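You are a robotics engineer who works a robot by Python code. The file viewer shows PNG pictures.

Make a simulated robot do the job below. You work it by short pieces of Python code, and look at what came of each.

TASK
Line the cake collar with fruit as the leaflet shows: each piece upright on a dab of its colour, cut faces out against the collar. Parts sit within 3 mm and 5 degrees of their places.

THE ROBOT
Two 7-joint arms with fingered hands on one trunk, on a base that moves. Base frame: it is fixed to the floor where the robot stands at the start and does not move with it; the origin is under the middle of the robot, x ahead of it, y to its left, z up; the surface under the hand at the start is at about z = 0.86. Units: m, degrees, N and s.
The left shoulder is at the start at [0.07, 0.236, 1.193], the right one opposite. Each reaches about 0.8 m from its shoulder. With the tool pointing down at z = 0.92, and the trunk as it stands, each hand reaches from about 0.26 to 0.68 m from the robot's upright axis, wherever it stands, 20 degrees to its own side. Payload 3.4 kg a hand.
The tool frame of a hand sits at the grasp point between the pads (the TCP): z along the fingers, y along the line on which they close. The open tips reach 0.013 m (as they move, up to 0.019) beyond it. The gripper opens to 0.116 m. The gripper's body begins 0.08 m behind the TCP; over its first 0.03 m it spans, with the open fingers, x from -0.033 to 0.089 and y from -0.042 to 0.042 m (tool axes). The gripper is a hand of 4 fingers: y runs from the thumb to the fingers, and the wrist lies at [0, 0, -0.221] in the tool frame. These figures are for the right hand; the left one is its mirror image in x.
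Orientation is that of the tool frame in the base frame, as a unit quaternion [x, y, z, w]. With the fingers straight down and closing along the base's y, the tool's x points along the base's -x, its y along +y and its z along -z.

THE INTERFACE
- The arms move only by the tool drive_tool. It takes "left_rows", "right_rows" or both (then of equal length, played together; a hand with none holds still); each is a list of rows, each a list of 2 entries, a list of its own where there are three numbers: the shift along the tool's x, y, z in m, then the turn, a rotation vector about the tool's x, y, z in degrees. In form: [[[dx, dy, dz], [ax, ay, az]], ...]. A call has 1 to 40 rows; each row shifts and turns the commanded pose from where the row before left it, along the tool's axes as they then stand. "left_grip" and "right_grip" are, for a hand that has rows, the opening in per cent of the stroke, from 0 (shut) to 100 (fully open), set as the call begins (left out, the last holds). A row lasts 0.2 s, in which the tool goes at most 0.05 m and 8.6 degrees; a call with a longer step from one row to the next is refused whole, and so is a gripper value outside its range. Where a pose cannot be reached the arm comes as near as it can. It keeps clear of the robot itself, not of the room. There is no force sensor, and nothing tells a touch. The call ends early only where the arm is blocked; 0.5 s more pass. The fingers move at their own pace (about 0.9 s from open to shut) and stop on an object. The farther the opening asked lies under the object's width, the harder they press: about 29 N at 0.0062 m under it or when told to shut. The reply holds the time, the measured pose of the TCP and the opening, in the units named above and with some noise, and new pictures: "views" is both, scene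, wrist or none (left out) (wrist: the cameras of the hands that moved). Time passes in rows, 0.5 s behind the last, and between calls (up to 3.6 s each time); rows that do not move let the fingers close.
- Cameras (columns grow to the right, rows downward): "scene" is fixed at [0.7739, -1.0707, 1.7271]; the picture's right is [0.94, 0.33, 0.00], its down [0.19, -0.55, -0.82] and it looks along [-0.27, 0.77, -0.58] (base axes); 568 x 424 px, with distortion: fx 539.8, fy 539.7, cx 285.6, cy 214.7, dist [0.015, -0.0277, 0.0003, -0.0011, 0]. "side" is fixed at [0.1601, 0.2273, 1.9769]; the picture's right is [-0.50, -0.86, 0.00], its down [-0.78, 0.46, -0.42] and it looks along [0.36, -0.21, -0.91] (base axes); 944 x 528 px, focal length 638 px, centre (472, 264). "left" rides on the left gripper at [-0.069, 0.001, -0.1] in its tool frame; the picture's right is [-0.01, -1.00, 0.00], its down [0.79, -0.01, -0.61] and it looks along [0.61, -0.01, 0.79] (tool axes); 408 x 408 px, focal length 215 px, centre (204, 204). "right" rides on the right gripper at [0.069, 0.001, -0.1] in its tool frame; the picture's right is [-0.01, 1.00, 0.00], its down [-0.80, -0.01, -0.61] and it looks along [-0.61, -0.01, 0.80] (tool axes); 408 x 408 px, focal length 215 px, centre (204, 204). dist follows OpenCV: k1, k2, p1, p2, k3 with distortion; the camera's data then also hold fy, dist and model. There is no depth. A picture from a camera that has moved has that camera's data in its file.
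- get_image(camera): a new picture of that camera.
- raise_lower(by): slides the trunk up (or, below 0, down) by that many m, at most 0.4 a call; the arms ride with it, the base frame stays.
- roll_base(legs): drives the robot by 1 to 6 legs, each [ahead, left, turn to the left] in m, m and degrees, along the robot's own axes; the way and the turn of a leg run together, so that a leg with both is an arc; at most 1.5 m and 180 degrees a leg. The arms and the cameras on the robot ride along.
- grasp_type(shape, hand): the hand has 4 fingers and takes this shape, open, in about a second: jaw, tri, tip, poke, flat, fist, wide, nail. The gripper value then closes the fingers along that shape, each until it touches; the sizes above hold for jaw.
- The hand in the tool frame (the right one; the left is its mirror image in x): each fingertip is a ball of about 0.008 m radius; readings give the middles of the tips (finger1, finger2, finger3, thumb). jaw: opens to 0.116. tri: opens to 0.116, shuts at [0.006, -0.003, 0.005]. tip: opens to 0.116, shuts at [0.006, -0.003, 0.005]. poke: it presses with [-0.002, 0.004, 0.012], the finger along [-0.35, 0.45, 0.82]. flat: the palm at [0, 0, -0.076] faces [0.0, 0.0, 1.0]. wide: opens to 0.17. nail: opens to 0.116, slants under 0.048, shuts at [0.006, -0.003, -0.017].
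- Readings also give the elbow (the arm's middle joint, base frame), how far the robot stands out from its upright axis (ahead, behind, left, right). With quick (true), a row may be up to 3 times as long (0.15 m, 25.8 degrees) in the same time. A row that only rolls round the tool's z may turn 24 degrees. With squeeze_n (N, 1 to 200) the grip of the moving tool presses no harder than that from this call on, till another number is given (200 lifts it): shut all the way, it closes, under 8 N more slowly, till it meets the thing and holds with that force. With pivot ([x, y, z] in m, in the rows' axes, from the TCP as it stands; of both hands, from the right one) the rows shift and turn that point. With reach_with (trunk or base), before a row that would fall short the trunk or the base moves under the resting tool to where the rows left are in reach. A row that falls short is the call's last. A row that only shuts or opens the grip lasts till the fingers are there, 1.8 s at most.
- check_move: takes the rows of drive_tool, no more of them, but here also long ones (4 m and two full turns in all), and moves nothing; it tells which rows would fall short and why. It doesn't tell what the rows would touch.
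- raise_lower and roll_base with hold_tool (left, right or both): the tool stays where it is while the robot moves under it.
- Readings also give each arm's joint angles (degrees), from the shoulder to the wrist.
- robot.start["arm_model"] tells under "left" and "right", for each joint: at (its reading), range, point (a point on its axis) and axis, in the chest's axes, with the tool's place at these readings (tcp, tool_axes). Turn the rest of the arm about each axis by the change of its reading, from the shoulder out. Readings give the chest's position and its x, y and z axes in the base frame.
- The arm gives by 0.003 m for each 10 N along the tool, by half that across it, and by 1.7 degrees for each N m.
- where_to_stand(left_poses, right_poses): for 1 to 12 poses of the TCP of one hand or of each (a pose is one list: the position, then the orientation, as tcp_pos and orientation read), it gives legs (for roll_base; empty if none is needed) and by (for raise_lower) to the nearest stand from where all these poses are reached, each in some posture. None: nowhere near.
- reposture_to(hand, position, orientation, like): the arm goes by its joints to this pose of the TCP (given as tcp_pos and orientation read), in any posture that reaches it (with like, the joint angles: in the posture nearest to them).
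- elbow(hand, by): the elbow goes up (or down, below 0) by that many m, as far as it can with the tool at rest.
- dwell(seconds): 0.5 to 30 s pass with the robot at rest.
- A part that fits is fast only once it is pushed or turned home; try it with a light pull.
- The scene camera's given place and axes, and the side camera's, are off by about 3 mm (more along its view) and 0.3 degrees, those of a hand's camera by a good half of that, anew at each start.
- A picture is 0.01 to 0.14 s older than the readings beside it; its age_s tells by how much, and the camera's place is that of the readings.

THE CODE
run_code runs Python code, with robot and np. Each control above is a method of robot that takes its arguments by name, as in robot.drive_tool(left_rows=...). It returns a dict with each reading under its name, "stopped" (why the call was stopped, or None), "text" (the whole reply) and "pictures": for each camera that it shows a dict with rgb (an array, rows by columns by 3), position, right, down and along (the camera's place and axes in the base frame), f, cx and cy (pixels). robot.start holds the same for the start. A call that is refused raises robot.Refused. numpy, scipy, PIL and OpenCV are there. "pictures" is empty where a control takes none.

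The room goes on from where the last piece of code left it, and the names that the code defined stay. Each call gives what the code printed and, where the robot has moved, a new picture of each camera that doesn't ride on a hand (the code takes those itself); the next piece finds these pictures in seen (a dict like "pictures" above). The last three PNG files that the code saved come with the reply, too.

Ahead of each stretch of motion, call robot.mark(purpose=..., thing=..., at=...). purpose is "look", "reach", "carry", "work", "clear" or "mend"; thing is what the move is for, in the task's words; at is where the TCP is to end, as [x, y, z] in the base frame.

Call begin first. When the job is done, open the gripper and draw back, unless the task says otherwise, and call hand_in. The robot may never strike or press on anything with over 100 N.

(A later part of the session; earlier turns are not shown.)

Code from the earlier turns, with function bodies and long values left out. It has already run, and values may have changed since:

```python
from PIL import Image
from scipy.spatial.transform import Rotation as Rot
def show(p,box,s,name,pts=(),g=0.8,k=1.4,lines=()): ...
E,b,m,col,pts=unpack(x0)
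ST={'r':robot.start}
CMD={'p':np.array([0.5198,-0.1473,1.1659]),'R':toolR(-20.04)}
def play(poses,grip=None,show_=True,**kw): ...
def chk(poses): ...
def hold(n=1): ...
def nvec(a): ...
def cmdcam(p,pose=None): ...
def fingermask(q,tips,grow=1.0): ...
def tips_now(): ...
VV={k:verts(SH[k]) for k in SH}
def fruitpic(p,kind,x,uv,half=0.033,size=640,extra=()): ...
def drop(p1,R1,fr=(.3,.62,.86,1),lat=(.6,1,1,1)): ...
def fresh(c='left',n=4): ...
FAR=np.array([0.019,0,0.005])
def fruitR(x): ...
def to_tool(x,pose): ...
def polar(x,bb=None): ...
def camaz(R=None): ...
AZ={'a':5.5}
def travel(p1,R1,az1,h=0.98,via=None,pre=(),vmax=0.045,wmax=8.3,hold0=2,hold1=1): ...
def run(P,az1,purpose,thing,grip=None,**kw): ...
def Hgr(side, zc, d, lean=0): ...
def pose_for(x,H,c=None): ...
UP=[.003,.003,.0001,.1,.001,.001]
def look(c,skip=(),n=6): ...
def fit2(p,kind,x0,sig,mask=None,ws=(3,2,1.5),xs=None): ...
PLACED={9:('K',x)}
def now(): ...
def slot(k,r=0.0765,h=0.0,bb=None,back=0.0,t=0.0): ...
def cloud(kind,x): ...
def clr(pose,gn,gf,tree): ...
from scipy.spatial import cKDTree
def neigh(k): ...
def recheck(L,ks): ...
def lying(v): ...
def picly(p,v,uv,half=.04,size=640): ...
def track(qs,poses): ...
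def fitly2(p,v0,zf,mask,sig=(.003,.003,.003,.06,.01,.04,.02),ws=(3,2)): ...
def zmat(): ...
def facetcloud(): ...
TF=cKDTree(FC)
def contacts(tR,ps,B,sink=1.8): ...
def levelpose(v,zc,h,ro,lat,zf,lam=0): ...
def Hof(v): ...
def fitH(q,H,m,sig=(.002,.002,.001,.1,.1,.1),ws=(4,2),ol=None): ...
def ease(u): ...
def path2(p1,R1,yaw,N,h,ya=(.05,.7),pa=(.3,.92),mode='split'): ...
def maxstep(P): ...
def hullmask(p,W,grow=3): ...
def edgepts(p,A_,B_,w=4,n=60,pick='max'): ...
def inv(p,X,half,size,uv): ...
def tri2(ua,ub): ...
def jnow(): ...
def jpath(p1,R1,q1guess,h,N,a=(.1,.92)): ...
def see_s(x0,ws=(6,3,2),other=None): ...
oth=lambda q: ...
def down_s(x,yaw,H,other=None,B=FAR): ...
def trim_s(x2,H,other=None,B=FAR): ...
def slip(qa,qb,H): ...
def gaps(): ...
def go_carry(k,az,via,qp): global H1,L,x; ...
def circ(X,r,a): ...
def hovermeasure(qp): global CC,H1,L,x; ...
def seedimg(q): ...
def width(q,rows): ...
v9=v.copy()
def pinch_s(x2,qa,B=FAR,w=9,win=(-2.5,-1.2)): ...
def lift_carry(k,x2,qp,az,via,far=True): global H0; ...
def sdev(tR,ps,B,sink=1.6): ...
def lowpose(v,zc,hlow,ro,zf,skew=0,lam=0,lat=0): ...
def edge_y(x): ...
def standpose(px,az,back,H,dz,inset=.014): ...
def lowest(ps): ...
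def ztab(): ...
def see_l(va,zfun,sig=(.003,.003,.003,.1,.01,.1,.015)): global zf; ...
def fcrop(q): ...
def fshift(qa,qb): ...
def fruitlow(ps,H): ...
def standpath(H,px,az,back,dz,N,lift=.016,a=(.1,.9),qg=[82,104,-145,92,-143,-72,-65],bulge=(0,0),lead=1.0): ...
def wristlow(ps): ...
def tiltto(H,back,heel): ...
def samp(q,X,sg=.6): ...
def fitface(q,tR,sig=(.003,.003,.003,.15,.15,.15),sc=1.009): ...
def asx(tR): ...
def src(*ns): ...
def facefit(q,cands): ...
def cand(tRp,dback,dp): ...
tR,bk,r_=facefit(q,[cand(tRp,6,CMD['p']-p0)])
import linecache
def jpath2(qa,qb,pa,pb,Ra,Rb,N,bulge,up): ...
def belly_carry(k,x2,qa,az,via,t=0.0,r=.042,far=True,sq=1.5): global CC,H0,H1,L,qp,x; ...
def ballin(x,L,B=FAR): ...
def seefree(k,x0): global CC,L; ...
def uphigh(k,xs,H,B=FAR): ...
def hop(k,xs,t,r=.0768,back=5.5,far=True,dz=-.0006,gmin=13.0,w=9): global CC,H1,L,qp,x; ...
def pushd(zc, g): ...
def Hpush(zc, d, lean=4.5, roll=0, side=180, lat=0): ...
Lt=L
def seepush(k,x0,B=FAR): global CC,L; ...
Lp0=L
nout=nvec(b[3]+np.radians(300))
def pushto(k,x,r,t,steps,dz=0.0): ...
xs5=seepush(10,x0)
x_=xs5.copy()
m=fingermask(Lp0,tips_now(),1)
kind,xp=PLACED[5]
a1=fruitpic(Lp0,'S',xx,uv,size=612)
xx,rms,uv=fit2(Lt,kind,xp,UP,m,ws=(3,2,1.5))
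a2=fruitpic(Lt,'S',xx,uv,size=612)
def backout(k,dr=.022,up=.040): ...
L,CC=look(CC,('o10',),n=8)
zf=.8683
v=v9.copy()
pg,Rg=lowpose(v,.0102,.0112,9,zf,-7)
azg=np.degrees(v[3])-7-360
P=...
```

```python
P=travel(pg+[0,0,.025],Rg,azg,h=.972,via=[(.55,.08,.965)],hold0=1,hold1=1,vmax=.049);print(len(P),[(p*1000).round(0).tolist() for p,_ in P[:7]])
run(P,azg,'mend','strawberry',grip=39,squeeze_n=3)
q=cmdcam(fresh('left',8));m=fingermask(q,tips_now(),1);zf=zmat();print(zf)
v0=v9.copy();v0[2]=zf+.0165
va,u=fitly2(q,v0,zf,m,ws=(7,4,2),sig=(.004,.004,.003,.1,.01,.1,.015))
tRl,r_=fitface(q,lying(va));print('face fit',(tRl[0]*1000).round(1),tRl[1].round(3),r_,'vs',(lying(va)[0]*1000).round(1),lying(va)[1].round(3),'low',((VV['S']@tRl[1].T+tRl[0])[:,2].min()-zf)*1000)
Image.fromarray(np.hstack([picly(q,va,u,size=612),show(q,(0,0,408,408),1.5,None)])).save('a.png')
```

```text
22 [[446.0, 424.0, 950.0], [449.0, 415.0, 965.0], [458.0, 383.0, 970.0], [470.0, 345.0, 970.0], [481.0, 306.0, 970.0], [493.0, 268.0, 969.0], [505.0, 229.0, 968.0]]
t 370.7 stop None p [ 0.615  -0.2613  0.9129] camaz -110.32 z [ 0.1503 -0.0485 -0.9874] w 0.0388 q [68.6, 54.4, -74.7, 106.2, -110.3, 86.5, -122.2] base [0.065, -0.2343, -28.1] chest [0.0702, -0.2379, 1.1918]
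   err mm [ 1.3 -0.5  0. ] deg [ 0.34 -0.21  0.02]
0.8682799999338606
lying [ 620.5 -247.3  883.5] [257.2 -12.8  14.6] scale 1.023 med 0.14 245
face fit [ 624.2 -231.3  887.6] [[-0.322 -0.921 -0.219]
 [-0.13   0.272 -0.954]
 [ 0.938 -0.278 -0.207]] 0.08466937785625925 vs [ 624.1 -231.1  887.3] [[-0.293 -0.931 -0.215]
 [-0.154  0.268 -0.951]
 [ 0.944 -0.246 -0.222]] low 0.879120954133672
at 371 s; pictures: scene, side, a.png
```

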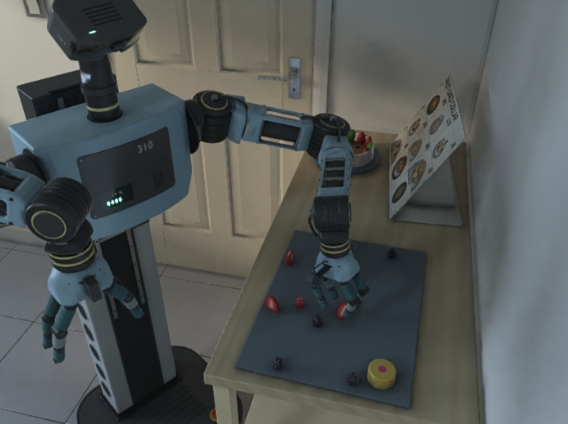

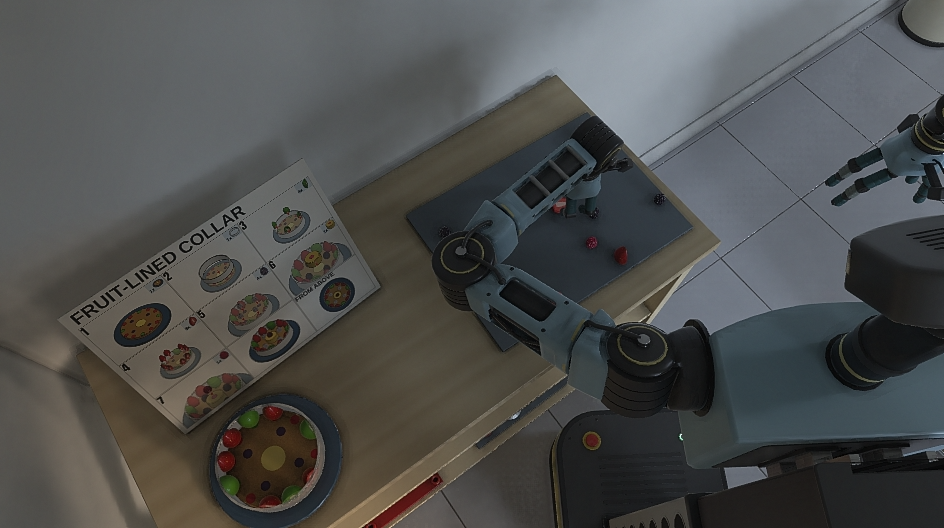

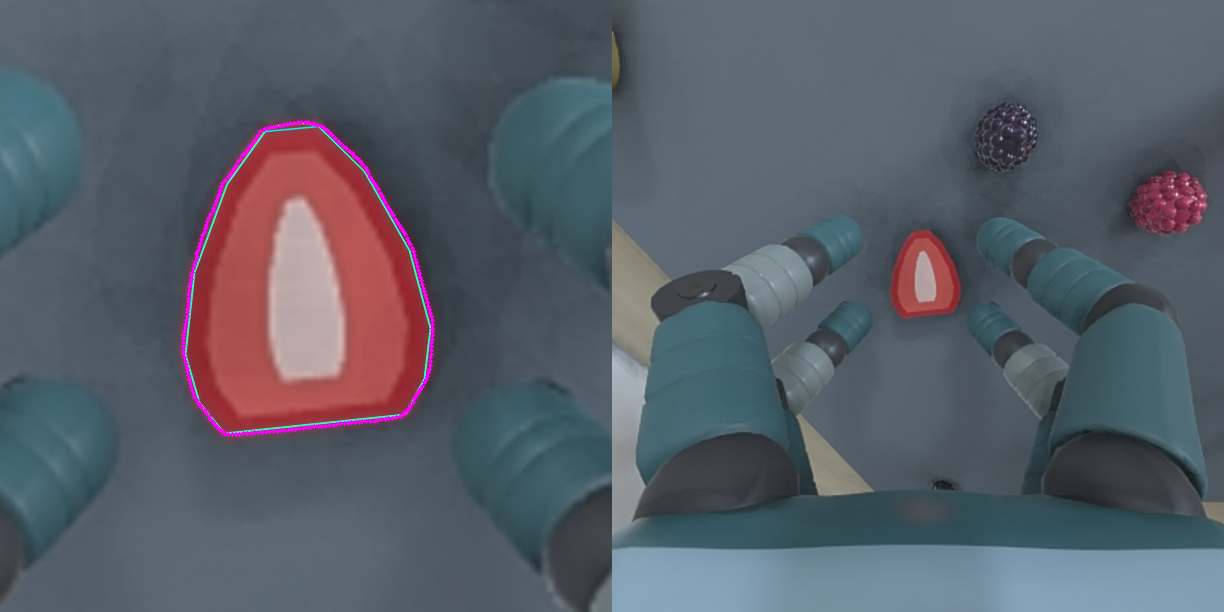

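```python
def touchy(tR,ps,B=FAR):
    t5,R5=tR;c=R5.T@(ps[0]+ps[1]@B-t5);yv=R5.T@ps[1][:,1];o=[]
    for sg in (1,-1):
        for y in np.arange(.035,.005,-.0001):
            if TF.query(c+sg*y*yv)[0]<.008: break
        o.append((round(y*1000,1),((c+sg*y*yv)*1000).round(1).tolist()))
    return o
for ro,sk,zc in ((9,-7,.0102),(7,-7,.0102),(7,-4,.0105),(7,-2,.0105),(5,-4,.0105)):
    ps=lowpose(va,zc,.0110,ro,zf,sk);print(ro,sk,sdev(lying(va),ps,FAR,sink=.8),touchy(lying(va),ps))
    H_=(ps[1].T@(lying(va)[0]-ps[0]),ps[1].T@lying(va)[1])
    pe=standpose(.55,106,15.5,H_,0);print('    ',pe[1][:,2].round(2),pe[1][:,1].round(2),[float(c) for c in lowest(pe)],track([54,98,-125,91,-136,-78,-72],[pe])[0][0].round(0))
```

```text
9 -7 [d 3.9 z 12.7 | under 10 tipward 2] [d 0.5 z 8.8 | under 7 tipward -6] gap 30.5 [(np.float64(24.4), [-3.9, -23.7, 12.7]), (np.float64(23.7), [-0.4, 24.1, 8.7])]
     [ 0.19 -0.98 -0.03] [0.98 0.18 0.06] [5.4, 2.8, 4.3, -1.7, 4.0, 4.9, -0.8, 0.1, -3.3] [  56.   94. -122.   81. -148.  -84.  -67.]
7 -7 [d 5.4 z 13.0 | under 7 tipward 4] [d 0.4 z 8.8 | under 10 tipward -6] gap 30.2 [(np.float64(24.2), [-5.5, -23.2, 13.1]), (np.float64(23.6), [-0.3, 24.1, 8.7])]
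     [ 0.15 -0.99 -0.03] [0.99 0.15 0.06] [5.3, 2.8, 4.3, -1.6, 4.1, 5.0, -0.6, 0.3, -2.9] [  56.   93. -122.   80. -150.  -85.  -66.]
7 -4 [d 5.6 z 12.1 | under 9 tipward -1] [d 0.0 z 10.2 | under 7 tipward -6] gap 30.4 [(np.float64(24.2), [-5.7, -23.3, 12.1]), (np.float64(23.8), [0.1, 24.3, 10.2])]
     [ 0.15 -0.99 -0.04] [0.99 0.15 0.01] [4.5, 4.2, 2.2, 1.5, 2.8, 4.0, 2.3, 3.4, -1.1] [  56.   94. -121.   80. -150.  -85.  -63.]
7 -2 [d 5.8 z 11.3 | under 7 tipward -5] [d -0.2 z 11.0 | under 6 tipward -8] gap 30.4 [(np.float64(24.1), [-5.9, -23.2, 11.3]), (np.float64(23.9), [0.3, 24.4, 11.0])]
     [ 0.15 -0.99 -0.04] [ 0.99  0.15 -0.03] [3.7, 5.0, 0.7, 3.4, 1.8, 3.1, 4.0, 5.3, -0.2] [  56.   94. -121.   80. -150.  -84.  -61.]
5 -4 [d 7.1 z 12.5 | under 6 tipward 2] [d 0.0 z 10.2 | under 9 tipward -6] gap 30.2 [(np.float64(24.1), [-7.2, -22.9, 12.5]), (np.float64(23.7), [0.1, 24.3, 10.2])]
     [ 0.12 -0.99 -0.04] [0.99 0.12 0.01] [4.4, 4.2, 2.2, 1.6, 2.8, 3.9, 2.3, 3.5, -1.1] [  57.   93. -121.   78. -151.  -86.  -62.]
at 371 s; pictures: none, as the robot has not moved
```

```python
p1,R1=lowpose(va,.0112,.0110,7,zf,-4)
run(drop(p1,R1),AZ['a']+((camaz(R1)-AZ['a']+180)%360-180),'mend','strawberry')
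vb,q=see_l(va,zmat)
def ballsin(tR,pose=None):
    t,R=now() if pose is None else pose;T=np.array(tips_now());return [(tR[1].T@(t+R@c[:3]-tR[0])*1000).round(1).tolist() for c in T[1:3]]
tRl,r_=fitface(q,lying(vb));print('face res %.2f low %.1f'%(r_,((VV['S']@tRl[1].T+tRl[0])[:,2].min()-zf)*1000),ballsin(tRl),ballsin(lying(vb)));print(sdev(tRl,now(),FAR,.8),touchy(tRl,now()))
print(CMD['p'],ST['p'])
```

```text
t 372.0 stop None p [ 0.6161 -0.2604  0.8866] camaz -106.77 z [ 0.1157 -0.0285 -0.9929] w 0.0388 q [66.5, 53.0, -75.7, 102.9, -110.9, 85.1, -120.1] base [0.065, -0.2343, -28.1] chest [0.0702, -0.2379, 1.1918]
   err mm [ 0.4 -0.6 -0.3] deg [ 0.38  0.06 -0.01]
lying [ 621.3 -249.2  883.6] [257.1 -12.5  14.9] scale 1.010 med 0.17 260
zf 868.6 [d 5.8 z 11.1 | under 6 tipward -11] [d 0.2 z 9.4 | under 9 tipward -6] gap 28.5
ball heights [np.float64(16.9), np.float64(16.6), np.float64(9.7), np.float64(9.9)] tips [[-19.3, 27.8, 4.8], [18.2, 27.3, 5.1], [19.0, -27.4, 5.3], [-18.1, -28.2, 5.0]]
face res 0.11 low -0.5 [[-6.0, -24.8, 12.7], [1.8, 29.2, 9.3]] [[-6.1, -25.0, 12.1], [0.4, 29.2, 9.2]]
[d 5.7 z 11.8 | under 7 tipward -4] [d -1.2 z 9.6 | under -3 tipward -8] gap 30.3 [(np.float64(25.6), [-5.8, -23.2, 11.8]), (np.float64(22.3), [1.4, 24.1, 9.5])]
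[ 0.6157 -0.2598  0.8869] [ 0.6161 -0.2604  0.8866]
at 372 s; pictures: scene, side, a.png
```

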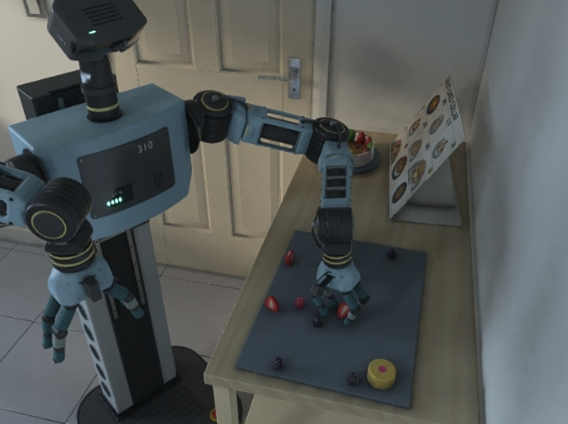

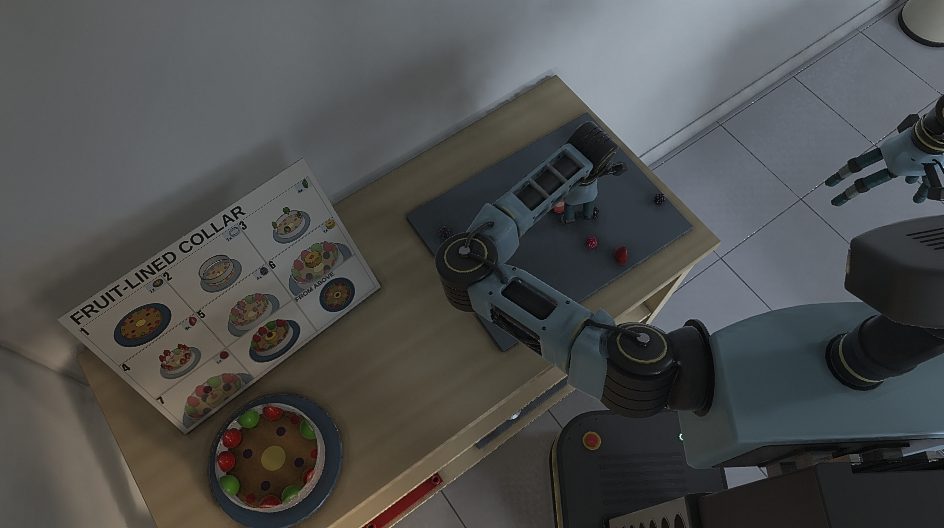

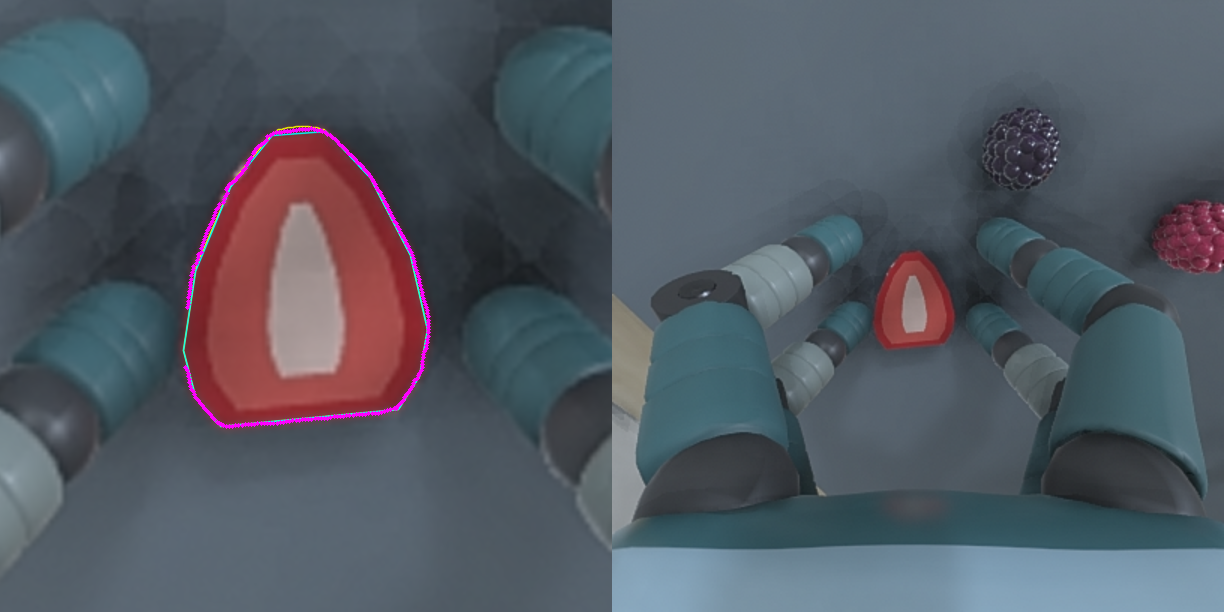

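```python
vb2=vb.copy();vb2[5]=np.radians(15.5)
p1,R1=lowpose(vb2,.0108,.0096,5.5,zf,-4);ty=touchy(tRl,(p1,R1));print(ty,sdev(tRl,(p1,R1),FAR,.8))
yv=R1[:,1].copy();yv[2]=0;p1=p1+yv*((ty[0][0]-ty[1][0])/2000+.0003);print((p1-CMD['p'])*1000,touchy(tRl,(p1,R1)))
run([(p1,R1)],AZ['a'],'mend','strawberry')
vc,q=see_l(vb,zmat)
tRl,r_=fitface(q,lying(vc));print('face res %.2f low %.1f'%(r_,((VV['S']@tRl[1].T+tRl[0])[:,2].min()-zf)*1000),ballsin(tRl),ballsin(lying(vc)));print(sdev(tRl,now(),FAR,.8),touchy(tRl,now()))
```

```text
[(np.float64(24.2), [-7.8, -22.5, 13.5]), (np.float64(23.5), [0.5, 24.4, 10.9])] [d 7.7 z 13.5 | under 5 tipward 12] [d -0.4 z 10.9 | under 8 tipward -9] gap 30.1
[ 1.5923 -1.7269 -1.6144] [(np.float64(23.6), [-7.9, -22.5, 13.5]), (np.float64(24.1), [0.4, 24.4, 10.9])]
t 372.6 stop None p [ 0.6191 -0.2602  0.8855] camaz -106.75 z [ 0.0989 -0.026  -0.9948] w 0.0388 q [66.6, 52.2, -75.6, 101.0, -109.8, 85.4, -121.2] base [0.065, -0.2343, -28.1] chest [0.0704, -0.238, 1.1918]
   err mm [1.8 1.3 0.2] deg [ 0.09 -0.41  0.16]
lying [ 620.9 -249.2  883.2] [257.  -12.6  15. ] scale 1.015 med 0.19 270
zf 868.1 [d 7.5 z 12.6 | under 5 tipward 5] [d 0.7 z 10.6 | under 17 tipward -8] gap 28.4
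ball heights [np.float64(15.1), np.float64(14.7), np.float64(9.3), np.float64(9.5)] tips [[-19.3, 27.8, 4.8], [18.2, 27.3, 5.1], [19.0, -27.4, 5.3], [-18.1, -28.2, 5.0]]
face res 0.11 low 0.4 [[-9.4, -26.3, 13.7], [0.3, 27.4, 10.2]] [[-8.3, -26.8, 13.7], [-0.3, 27.2, 10.5]]
[d 8.6 z 12.6 | under 3 tipward 4] [d 0.2 z 10.3 | under 13 tipward -6] gap 30.0 [(np.float64(23.3), [-8.7, -22.4, 12.7]), (np.float64(24.3), [-0.0, 24.3, 10.3])]
at 373 s; pictures: scene, side, a.png
```

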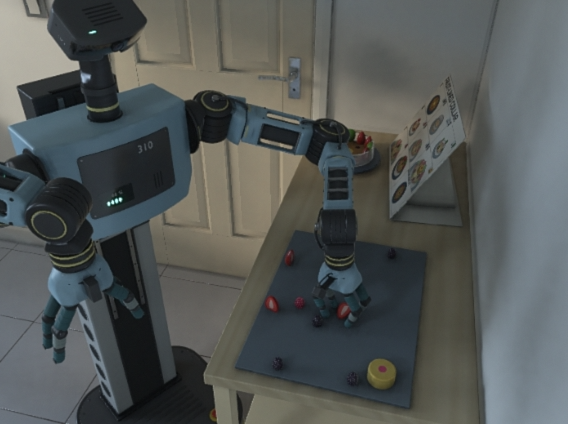

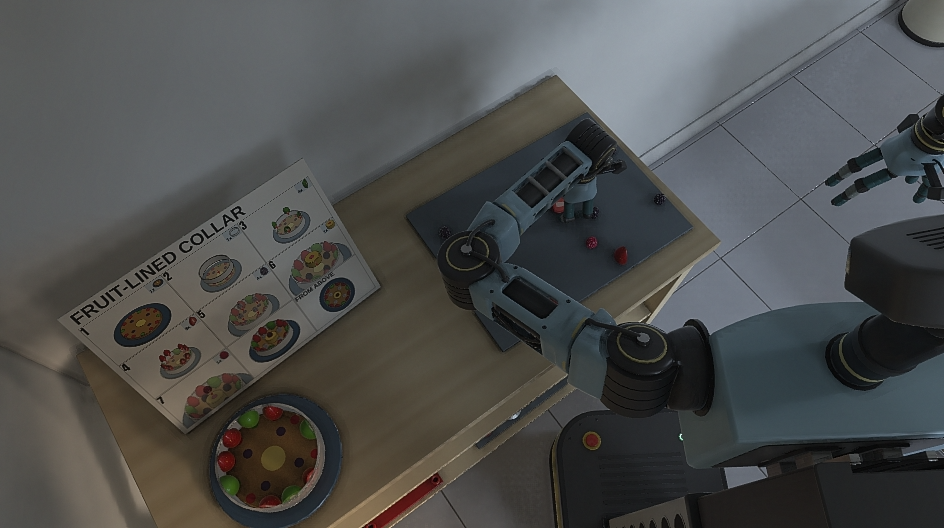

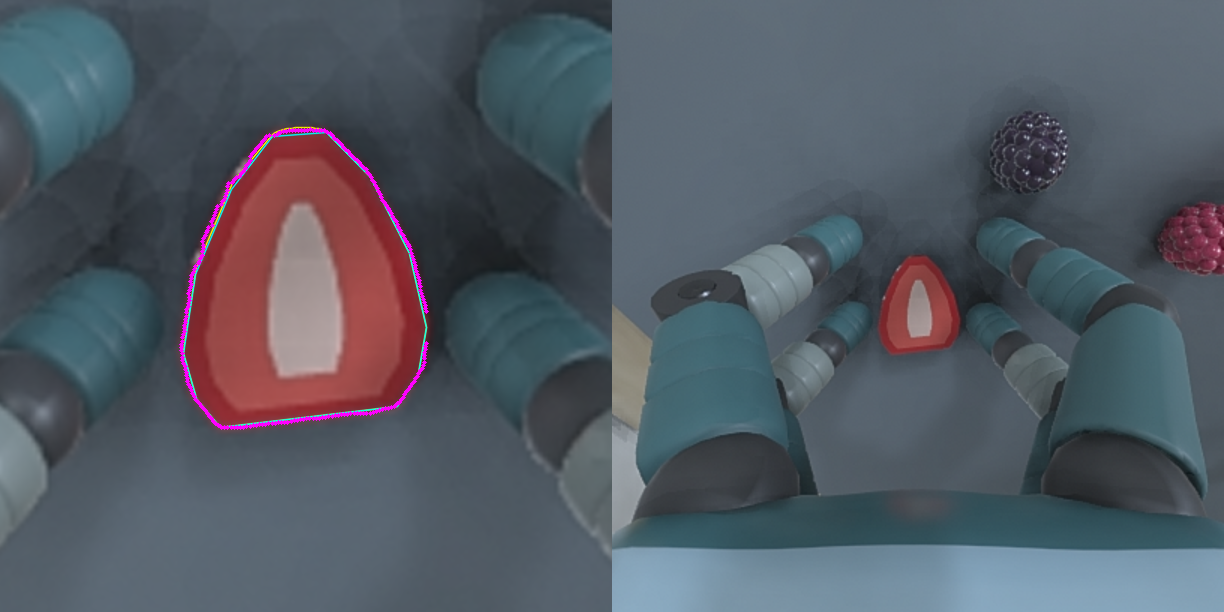

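```python
vm=vc.copy();vm[5]=np.radians(15.7);HL=Hof(vm)
OB=cKDTree(np.concatenate([cloud('S',np.r_[.459,-.127,.8683,0,0,0]),cloud('S',np.r_[.467,-.289,.8683,np.radians(256),0,0])]+[np.array([[c[0]+.0105*np.cos(a),c[1]+.0105*np.sin(a),z] for a in np.linspace(0,6.28,12) for z in (.875,.885,.894)]) for c in ((.683,-.021),(.574,-.2975),(.521,-.255))]))
def bodyclr(ps):
    t,R=ps;S=[[x_,y_,z_] for x_ in (-.06,0,.025) for y_ in (-.04,0,.04) for z_ in (-.08,-.11,-.15,-.2)];return round((OB.query(np.array(S)@R.T+t)[0].min()-.012)*1000)
for az in (112,118,124):
    pe=standpose(.55,az,15.5,HL,0);print(az,pe[1][:,2].round(2),pe[1][:,1].round(2),[float(c) for c in lowest(pe)],track([54,98,-125,91,-136,-78,-72],[pe])[0][0].round(0))
AZS=119;pe=standpose(.55,AZS,15.5,HL,0)
for qg in ([82,104,-145,92,-143,-72,-65],[54,98,-125,91,-136,-78,-72]):
  for bulge,lead in (((0,0),1),((.03,.0),1),((.05,.0),1),((.03,.0),.85)):
    for N in range(14,41):
        P=standpath(HL,.55,AZS,15.5,.007,N,bulge=bulge,lead=lead,qg=qg)
        if maxstep(P)[1]<8.4: break
    print(qg[0],bulge,lead,N,chk(P+[pe])[:100],'xmax %.3f'%max(p[0][0] for p in P),min(clr(ps,21,30,OB).min() for ps in P),min(bodyclr(ps) for ps in P),min(min(lowest(ps)) for ps in P[2:]))
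```

```text
112 [ 0.21 -0.98 -0.04] [0.98 0.21 0.  ] [4.5, 4.4, 2.2, 2.1, 3.0, 4.2, 3.0, 4.2, -0.2] [  56.   95. -121.   83. -148.  -82.  -64.]
118 [ 0.31 -0.95 -0.04] [0.95 0.31 0.  ] [4.5, 4.4, 2.2, 2.1, 3.0, 4.2, 3.0, 4.2, -0.2] [  55.   98. -122.   88. -143.  -78.  -68.]
124 [ 0.41 -0.91 -0.04] [0.91 0.41 0.  ] [4.5, 4.4, 2.2, 2.1, 3.0, 4.2, 3.0, 4.2, -0.2] [  54.  100. -123.   93. -137.  -74.  -72.]
82 (0, 0) 1 18 every row is in reach xmax 0.617 11.1 49 6.8
82 (0.03, 0.0) 1 18 every row is in reach xmax 0.624 11.1 59 6.8
82 (0.05, 0.0) 1 18 every row is in reach xmax 0.640 11.1 59 6.8
82 (0.03, 0.0) 0.85 18 every row is in reach xmax 0.624 11.1 59 6.8
54 (0, 0) 1 17 every row is in reach xmax 0.617 11.2 58 6.8
54 (0.03, 0.0) 1 17 every row is in reach xmax 0.624 11.2 59 6.8
54 (0.05, 0.0) 1 17 every row is in reach xmax 0.641 11.2 59 6.8
54 (0.03, 0.0) 0.85 17 every row is in reach xmax 0.624 11.2 59 6.8
at 373 s; pictures: scene, side
```

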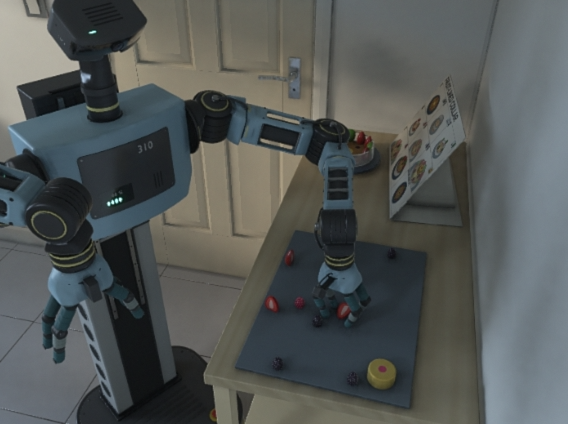

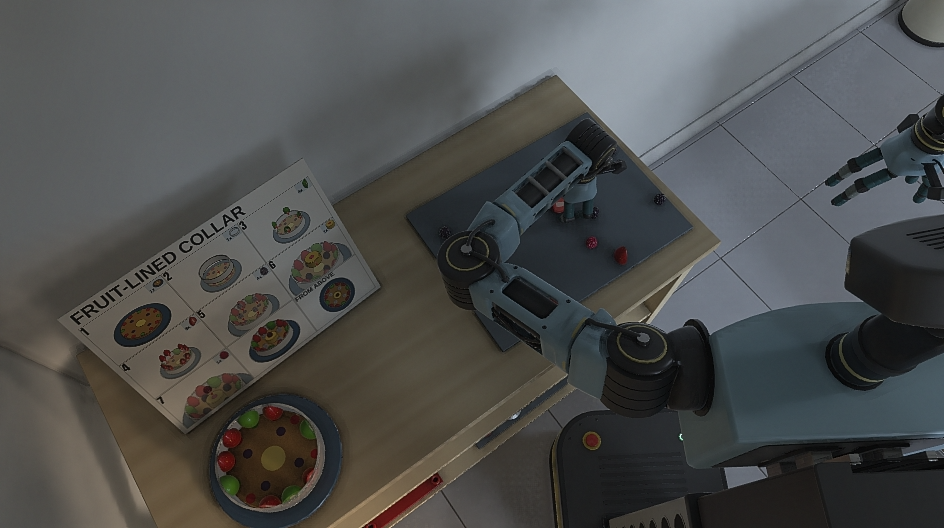

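```python
def stand5():
    global q,tR,HL,qpin
    robot.mark(purpose='mend',thing='strawberry',at=[float(c) for c in CMD['p']]);play(hold(1),grip=21/1.16,show_=False)
    q=qpin=cmdcam(fresh('left',4));tR,r_=fitface(q,lying(vm));bl=ballsin(tR);print('pinch',gaps(),bl,'res %.2f'%r_)
    if bl[1][0]>1.3 or bl[0][0]<-10.5 or gaps()[1]<26 or r_>.25: print('STOP at pinch');return
    HL=(CMD['R'].T@(tR[0]-CMD['p']),CMD['R'].T@tR[1])
    for N in range(15,30):
        P=standpath(HL,.55,120,15.0,.007,N,bulge=(.03,0),qg=[54,98,-125,91,-136,-78,-72])
        if maxstep(P)[1]<8.4: break
    if min(min(lowest(ps)) for ps in P[2:])<3: print('STOP path low');return
    run(P,-62,'mend','strawberry')
    q=cmdcam(fresh('left',4));t0=(CMD['p']+CMD['R']@HL[0],CMD['R']@HL[1])
    tR,bk,r_=facefit(q,[cand(t0,-3,0)]);bl=ballsin(tR);print(gaps(),bl)
    if r_>.25 or bk>27 or gaps()[1]<26: print('STOP at edge');return
    p0,R0=now();c=p0+R0@FAR;W=VV['S']@tR[1].T+tR[0];ax=R0[:,1]*[1,1,0];ax/=np.linalg.norm(ax);nf=-R0[:,2]*[1,1,0];nf/=np.linalg.norm(nf)
    heel=tR[0]+tR[1]@[-.0124,0,0];drop_=W[:,2].min()-.8676;tt=np.array([-nf[1],nf[0],0])
    mv=lambda dg:Rot.from_rotvec(tt*np.radians(dg)).as_matrix()@(c-heel)-(c-heel)
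    dg=bk-9.0;print('drop %.1f'%(drop_*1000),'pivot',(mv(dg)*1000).round(1))
    P=[(p0+[0,0,-drop_*.65],R0),(p0+[0,0,-drop_-.0003],R0),(p0+[0,0,-drop_-.0003]+mv(dg*.5),R0),(p0+[0,0,-drop_-.0002]+mv(dg),R0)]
    print(lowest(P[-1]),wristlow(P[-1]))
    if wristlow(P[-1])<2 or min(lowest(P[-1])[:2])<1: print('STOP clearance');return
    run(P,AZ['a'],'mend','strawberry')
    q=cmdcam(fresh('left',4));tR,bk,r_=facefit(q,[cand(tR,dg*.7,CMD['p']-p0)]);print(gaps())
    if -6<bk<15.5 and r_<.25 and (VV['S']@tR[1].T+tR[0])[:,2].min()<.8697:
        robot.mark(purpose='clear',thing='strawberry',at=[float(v) for v in CMD['p']]);play(hold(1),grip=40/1.16)
        q=cmdcam(fresh('left',8));print('released',gaps())
stand5()
Image.fromarray(np.hstack([show(qpin,(144,140,264,260),5.1,None),show(q,(0,0,408,408),1.5,None)])).save('a.png')
```

```text
pinch (np.float64(20.9), np.float64(28.4)) [[-8.9, -19.7, 13.5], [-0.8, 23.9, 10.3]] res 0.12
t 377.5 stop None p [ 0.5535 -0.0048  0.9084] camaz -84.82 z [ 0.3176 -0.9466 -0.0546] w 0.0242 q [49.6, 99.6, -116.7, 90.1, -142.7, -77.1, -68.6] base [0.065, -0.2343, -28.1] chest [0.0704, -0.2363, 1.1912]
   err mm [1.8 1.1 0.7] deg [ 0.31 -0.45 -0.06]
face [550.7  -2.6 877.4] az 118.5 back 18.9 side -0.2 res 0.16 low 5.1
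(np.float64(17.0), np.float64(27.2)) [[-6.5, -19.5, 14.8], [0.3, 23.0, 11.6]]
drop 5.8 pivot [-0.8  2.4 -0.9]
[np.float64(4.4), np.float64(4.2), np.float64(2.6), np.float64(2.2), np.float64(3.9), np.float64(5.4), np.float64(3.6), np.float64(5.1), np.float64(2.0)] 12.6
t 378.7 stop None p [ 0.5539 -0.0029  0.9018] camaz -74.51 z [ 0.3136 -0.948  -0.0542] w 0.0242 q [49.1, 97.9, -117.5, 88.2, -141.7, -78.3, -68.8] base [0.065, -0.2343, -28.1] chest [0.0704, -0.2365, 1.1912]
   err mm [3.  0.6 1. ] deg [ 0.1   0.1  -0.28]
face [550.2  -1.7 870.1] az 118.0 back 11.0 side -2.2 res 0.10 low -0.6
(np.float64(17.0), np.float64(27.2))
t 380.3 stop None p [ 0.5522 -0.0033  0.9014] camaz -74.21 z [ 0.3155 -0.9475 -0.0523] w 0.039 q [49.1, 98.0, -117.5, 88.5, -141.7, -78.0, -68.9] base [0.065, -0.2343, -28.1] chest [0.0705, -0.2363, 1.1912]
   err mm [1.3 0.2 0.6] deg [-0.01  0.08 -0.16]
released (np.float64(38.8), np.float64(39.8))
at 380 s; pictures: scene, side, a.png
```

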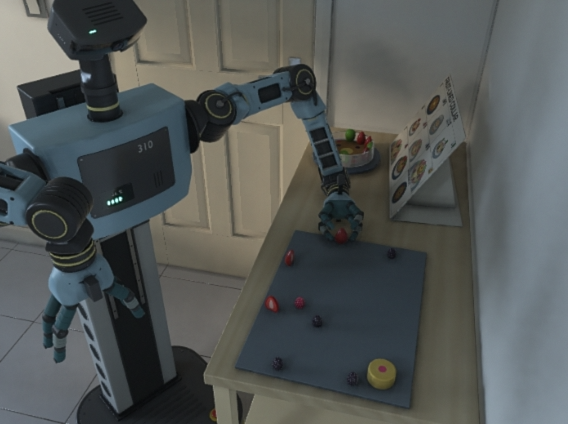

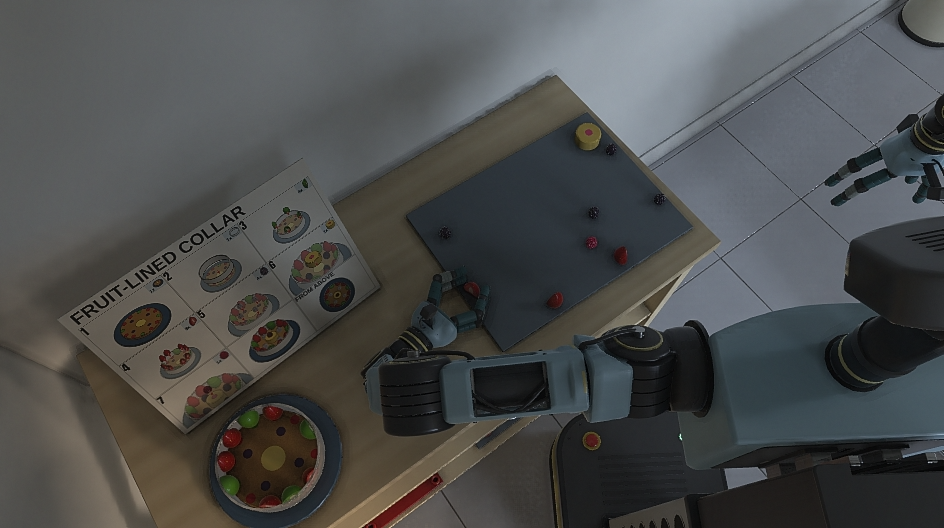

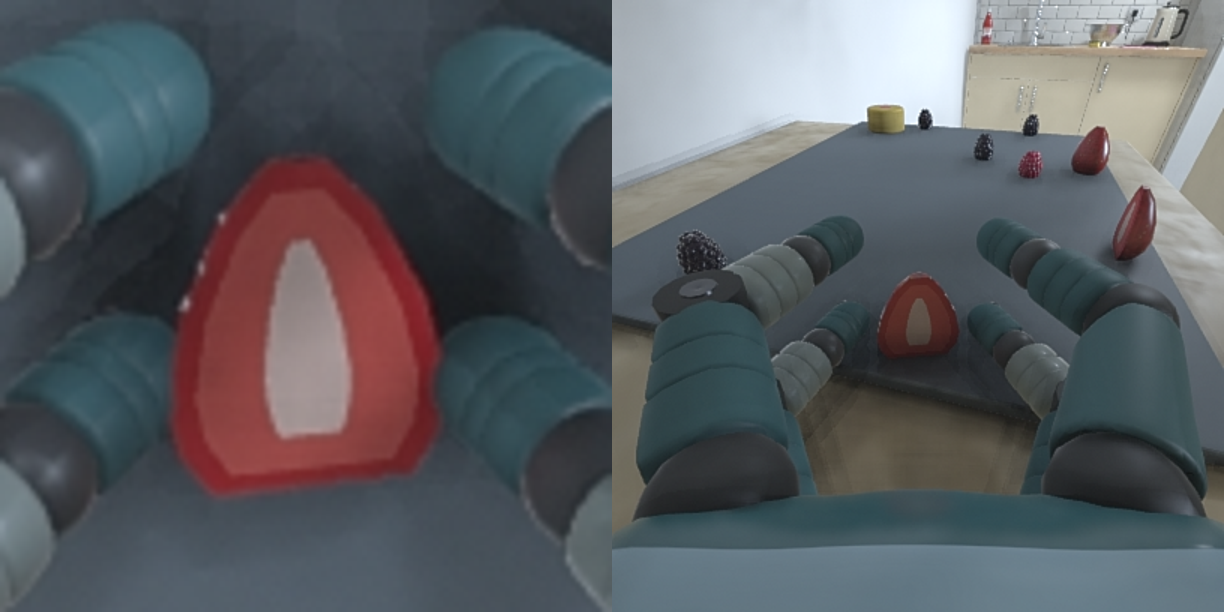

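```python
xx=asx(tR);xx[4:]=0;xx[2]=.8676;tRs,bk,r_=facefit(q,[(xx[:3]+nvec(xx[3])*.0003,fruitR(xx))])
x5=asx(tRs);x5[4:]=0;x5[2]=.8683;x5[:2]+=(ST['p']-CMD['p'])[:2]*.2
HBL=Hgr(180,.0165,.0040)
ph,Rh=pose_for(x5+[0,0,.036,0,0,0],HBL);p0,R0=now();back=-R0[:,2]*[1,1,0]
pre=[(p0+[.0003,0,.009],R0),(p0+[.0003,0,.030]+back*.003,R0)]
qa=track(jnow(),pre)[-1][0];qb=track([75,101,-85,124,-92,80,-105],[(ph,Rh)])[0][0];print(qa.round(0),qb.round(0))
for N in range(13,24):
    Pj,qs=jpath2(qa,qb,pre[-1][0],ph,R0,Rh,N,(.06,-.012,0),.022);P=pre+Pj;ms=maxstep(P)
    if ms[1]<8.45: break
T3=cKDTree(cloud('S',x5));print(N,ms,[float(clr(ps,40,40,T3).min()) for ps in P],min(clr(ps,40,40,OB).min() for ps in P));print(chk(P))
```

```text
face [550.2  -0.6 868. ] az 115.5 back 0.0 side 0.2 res 0.10 low -0.4
[  50.  105. -113.   94. -145.  -75.  -65.] [  75.  100.  -85.  123.  -93.   81. -103.]
16 (np.float64(0.021212650313979023), np.float64(8.055555905103393)) [6.6, 13.9, 14.1, 13.6, 14.7, 17.3, 21.0, 26.0, 30.7, 34.6, 36.4, 34.7, 29.0, 21.6, 16.9, 16.5, 18.5, 19.4] 55.7
every row is in reach
at 380 s; pictures: scene, side
```

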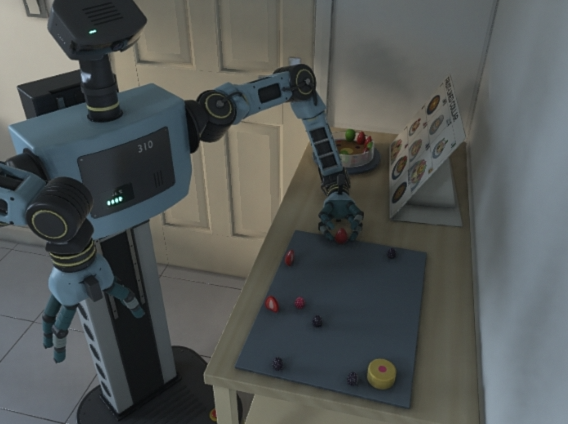

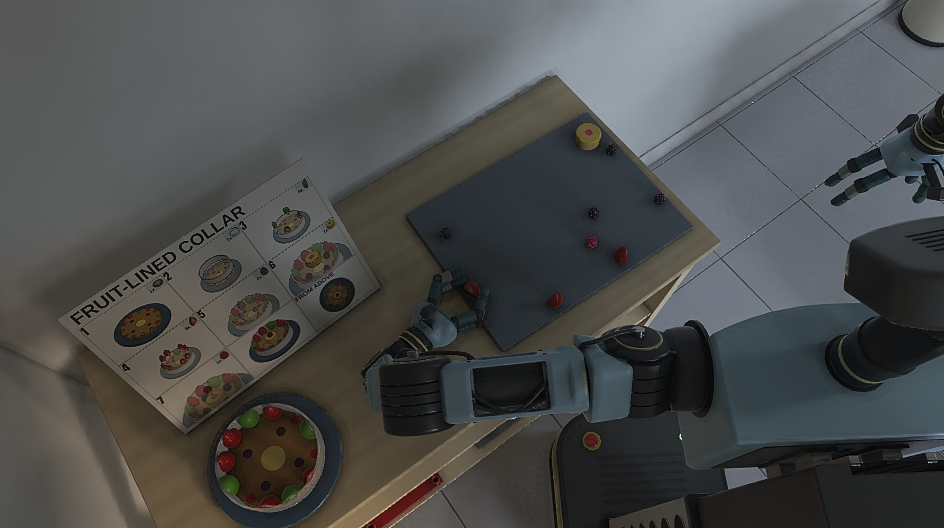

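```python
run(P,camaz(Rh),'reach','strawberry')
x5a,q=see_s(x5);e_h=ST['p']-CMD['p']
```

```text
t 384.4 stop None p [ 0.5622 -0.0202  0.9276] camaz -64.42 z [ 0.  0. -1.] w 0.0397 q [46.4, 103.3, -59.6, 123.5, -89.1, 74.6, -103.8] base [0.065, -0.2343, -28.1] chest [0.0707, -0.2368, 1.1912]
   err mm [1.9 1.1 1.8] deg [0.   0.   0.08]
colour [549.7  -0.7 866.5] yaw 114.6 tilt [0. 0.] 0.36 84 | grad [549.2  -1.1 866.5] yaw 118.9 tilt [0. 0.] 0.29 95 | free z [550.4  -2.6 869.4] yaw 117.1 tilt [0. 0.]
at 384 s; pictures: scene, side, a.png
```

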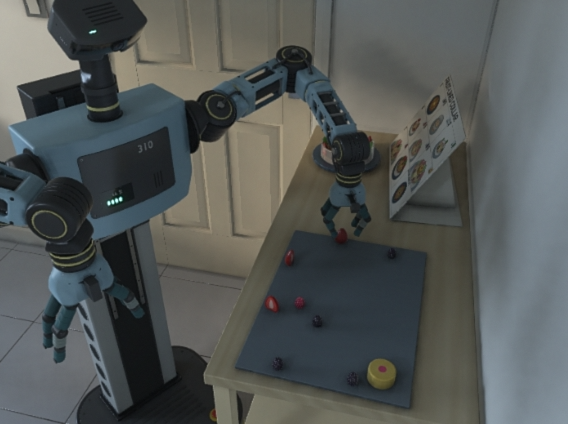

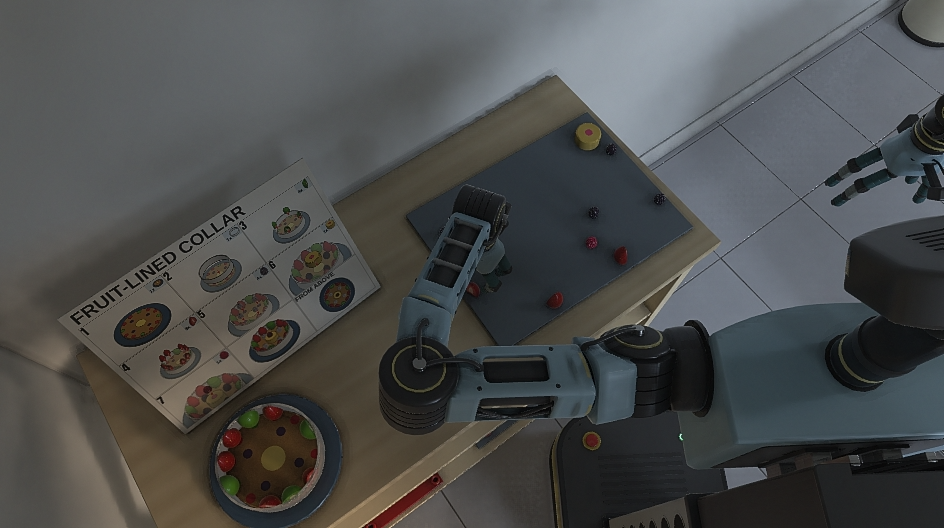

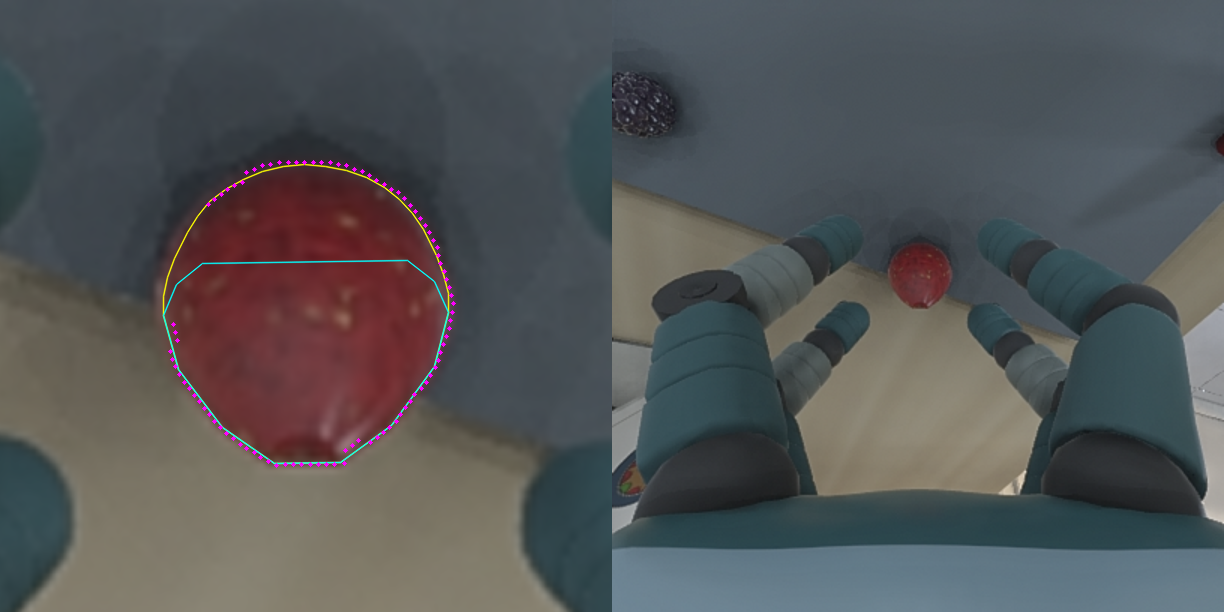

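```python
x5b=x5a.copy();x5b[2]=.8683;x5b[:2]+=[-.0002,.0003]
x5c,qa_=down_s(x5b,116.0,HBL)
```

```text
t 385.6 stop None p [ 0.5606 -0.021   0.8899] camaz -63.91 z [ 0.  0. -1.] w 0.0397 q [43.1, 100.9, -62.8, 122.3, -93.5, 69.6, -102.0] base [0.065, -0.2343, -28.1] chest [0.0707, -0.2367, 1.1912]
   err mm [1.3 0.2 0.1] deg [-0.01 -0.01  0.09]
colour [550.6  -0.4 867.1] yaw 114.4 tilt [0. 0.] 0.38 71 | grad [551.   -0.6 867.1] yaw 113.0 tilt [0. 0.] 0.39 141 | free z [551.5  -1.8 868.6] yaw 112.0 tilt [0. 0.]
ball in fruit [-3.3  1.4 17.7]
at 386 s; pictures: scene, side, a.png
```

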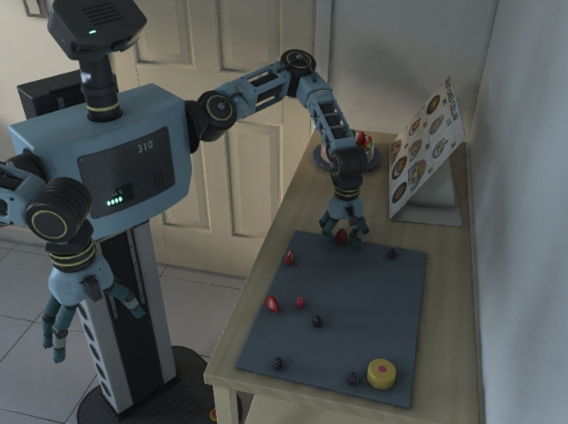

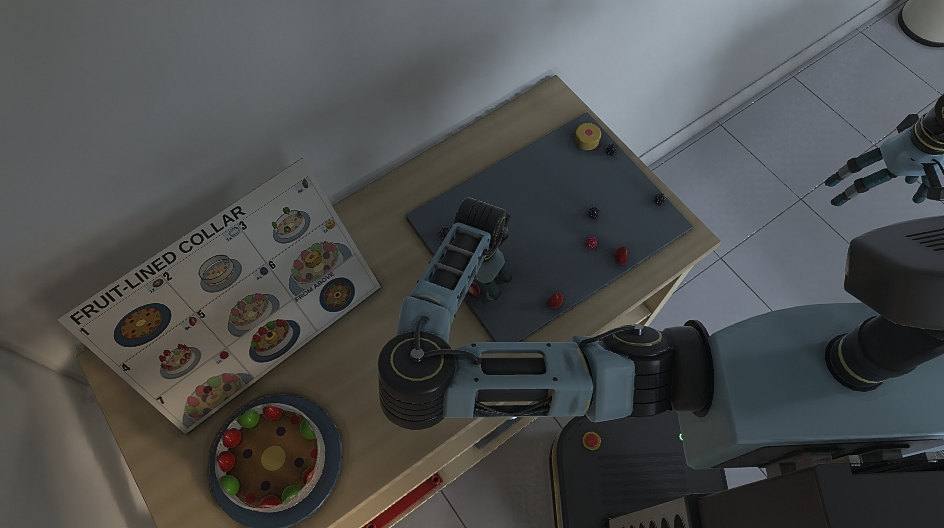

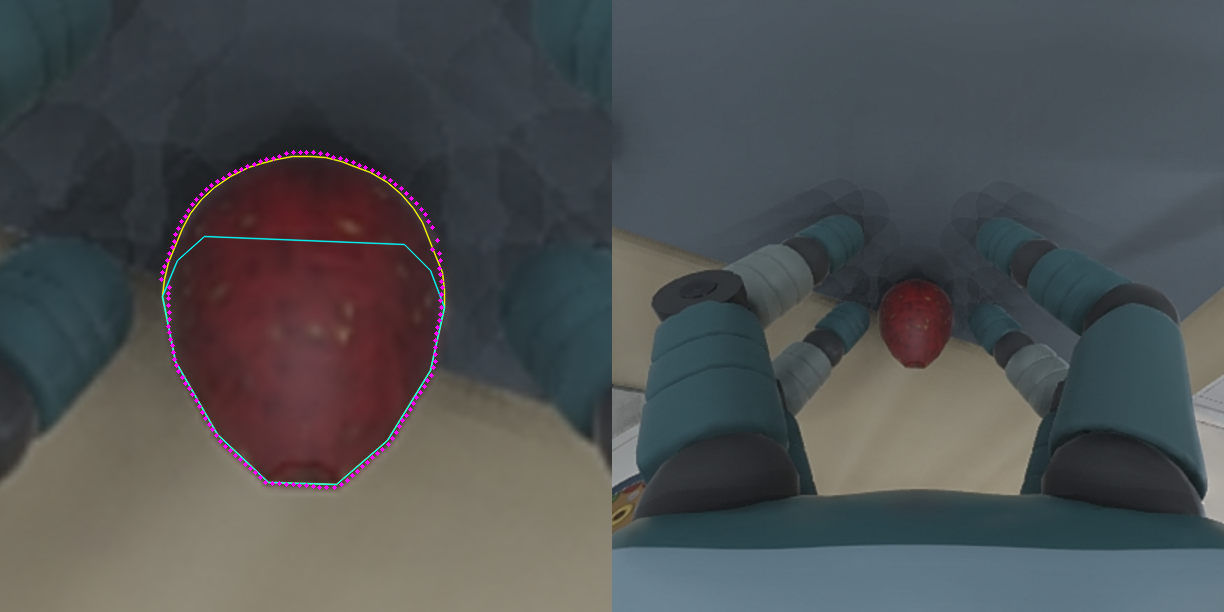

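```python
x5c[3]=np.radians(115.2);H0=to_tool(x5c,now());ps=pose_for(slot(11,.0415,0),H0);print(clr(ps,37,37,neigh(11)))
belly_carry(11,x5c,qa_,65,[(0.56,0.10,0.976)],t=0.0,r=.0415,sq=2)
```

```text
[19.5 19.   7.8  4.1]
t 386.8 stop None p [ 0.5605 -0.021   0.8899] camaz -63.91 z [ 0.  0. -1.] w 0.026 q [43.1, 101.0, -62.8, 122.3, -93.5, 69.5, -102.0] base [0.065, -0.2343, -28.1] chest [0.0707, -0.2368, 1.1912]
   err mm [1.2 0.2 0.1] deg [-0.01 -0.01  0.09]
pinch (np.float64(24.2), np.float64(27.5))
slip px [2. 0.] ncc 0.91
slip px [0. 0.] ncc 0.93
lifted (np.float64(24.2), np.float64(27.5))
t 392.3 stop None p [0.4509 0.4141 0.9448] camaz 65.92 z [ 0.0023  0.0039 -1.    ] w 0.026 q [57.9, 126.0, -98.2, 64.8, -56.5, 68.6, -65.2] base [0.065, -0.2343, -28.1] chest [0.0689, -0.2337, 1.192]
   err mm [1.4 0.4 0.7] deg [ 0.2  -0.12 -0.17]
corr [0.3 0.9 3.3] [ 0.11  0.06 -0.19] rms 0.34 12
o11 r 40.3 t -0.4 h 36.4 dyaw -0.3 tilt out 0.1 side 0.1 -> o11 r 41.8 t 0.6 h 36.5 dyaw -0.7 tilt out -3.4 side 1.1 0.14 104
slip px [ 0.  -1.5] ncc 0.89
(np.float64(23.5), np.float64(27.1))
[22.3  1.4 22.7] [23.8  0.4 22.6]
t 393.5 stop None p [0.4494 0.4129 0.9104] camaz 66.68 z [ 0.0402  0.048  -0.998 ] w 0.026 q [61.7, 126.8, -103.8, 69.6, -59.5, 60.1, -61.8] base [0.065, -0.2343, -28.1] chest [0.0687, -0.2337, 1.1922]
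   err mm [ 1.6 -0.4  1.2] deg [-0.06  0.01 -0.12]
corr [ 0.9  -0.17  4.14] [ 0.09  0.07 -0.17] rms 0.33 9
o11 r 42.2 t 1.0 h 1.1 dyaw 0.0 tilt out 0.1 side 0.1 -> o11 r 41.6 t 1.3 h 1.8 dyaw 0.3 tilt out 0.2 side -0.5 0.2
(np.float64(23.5), np.float64(27.1))
at 394 s; pictures: scene, side, a.png, b.png
```

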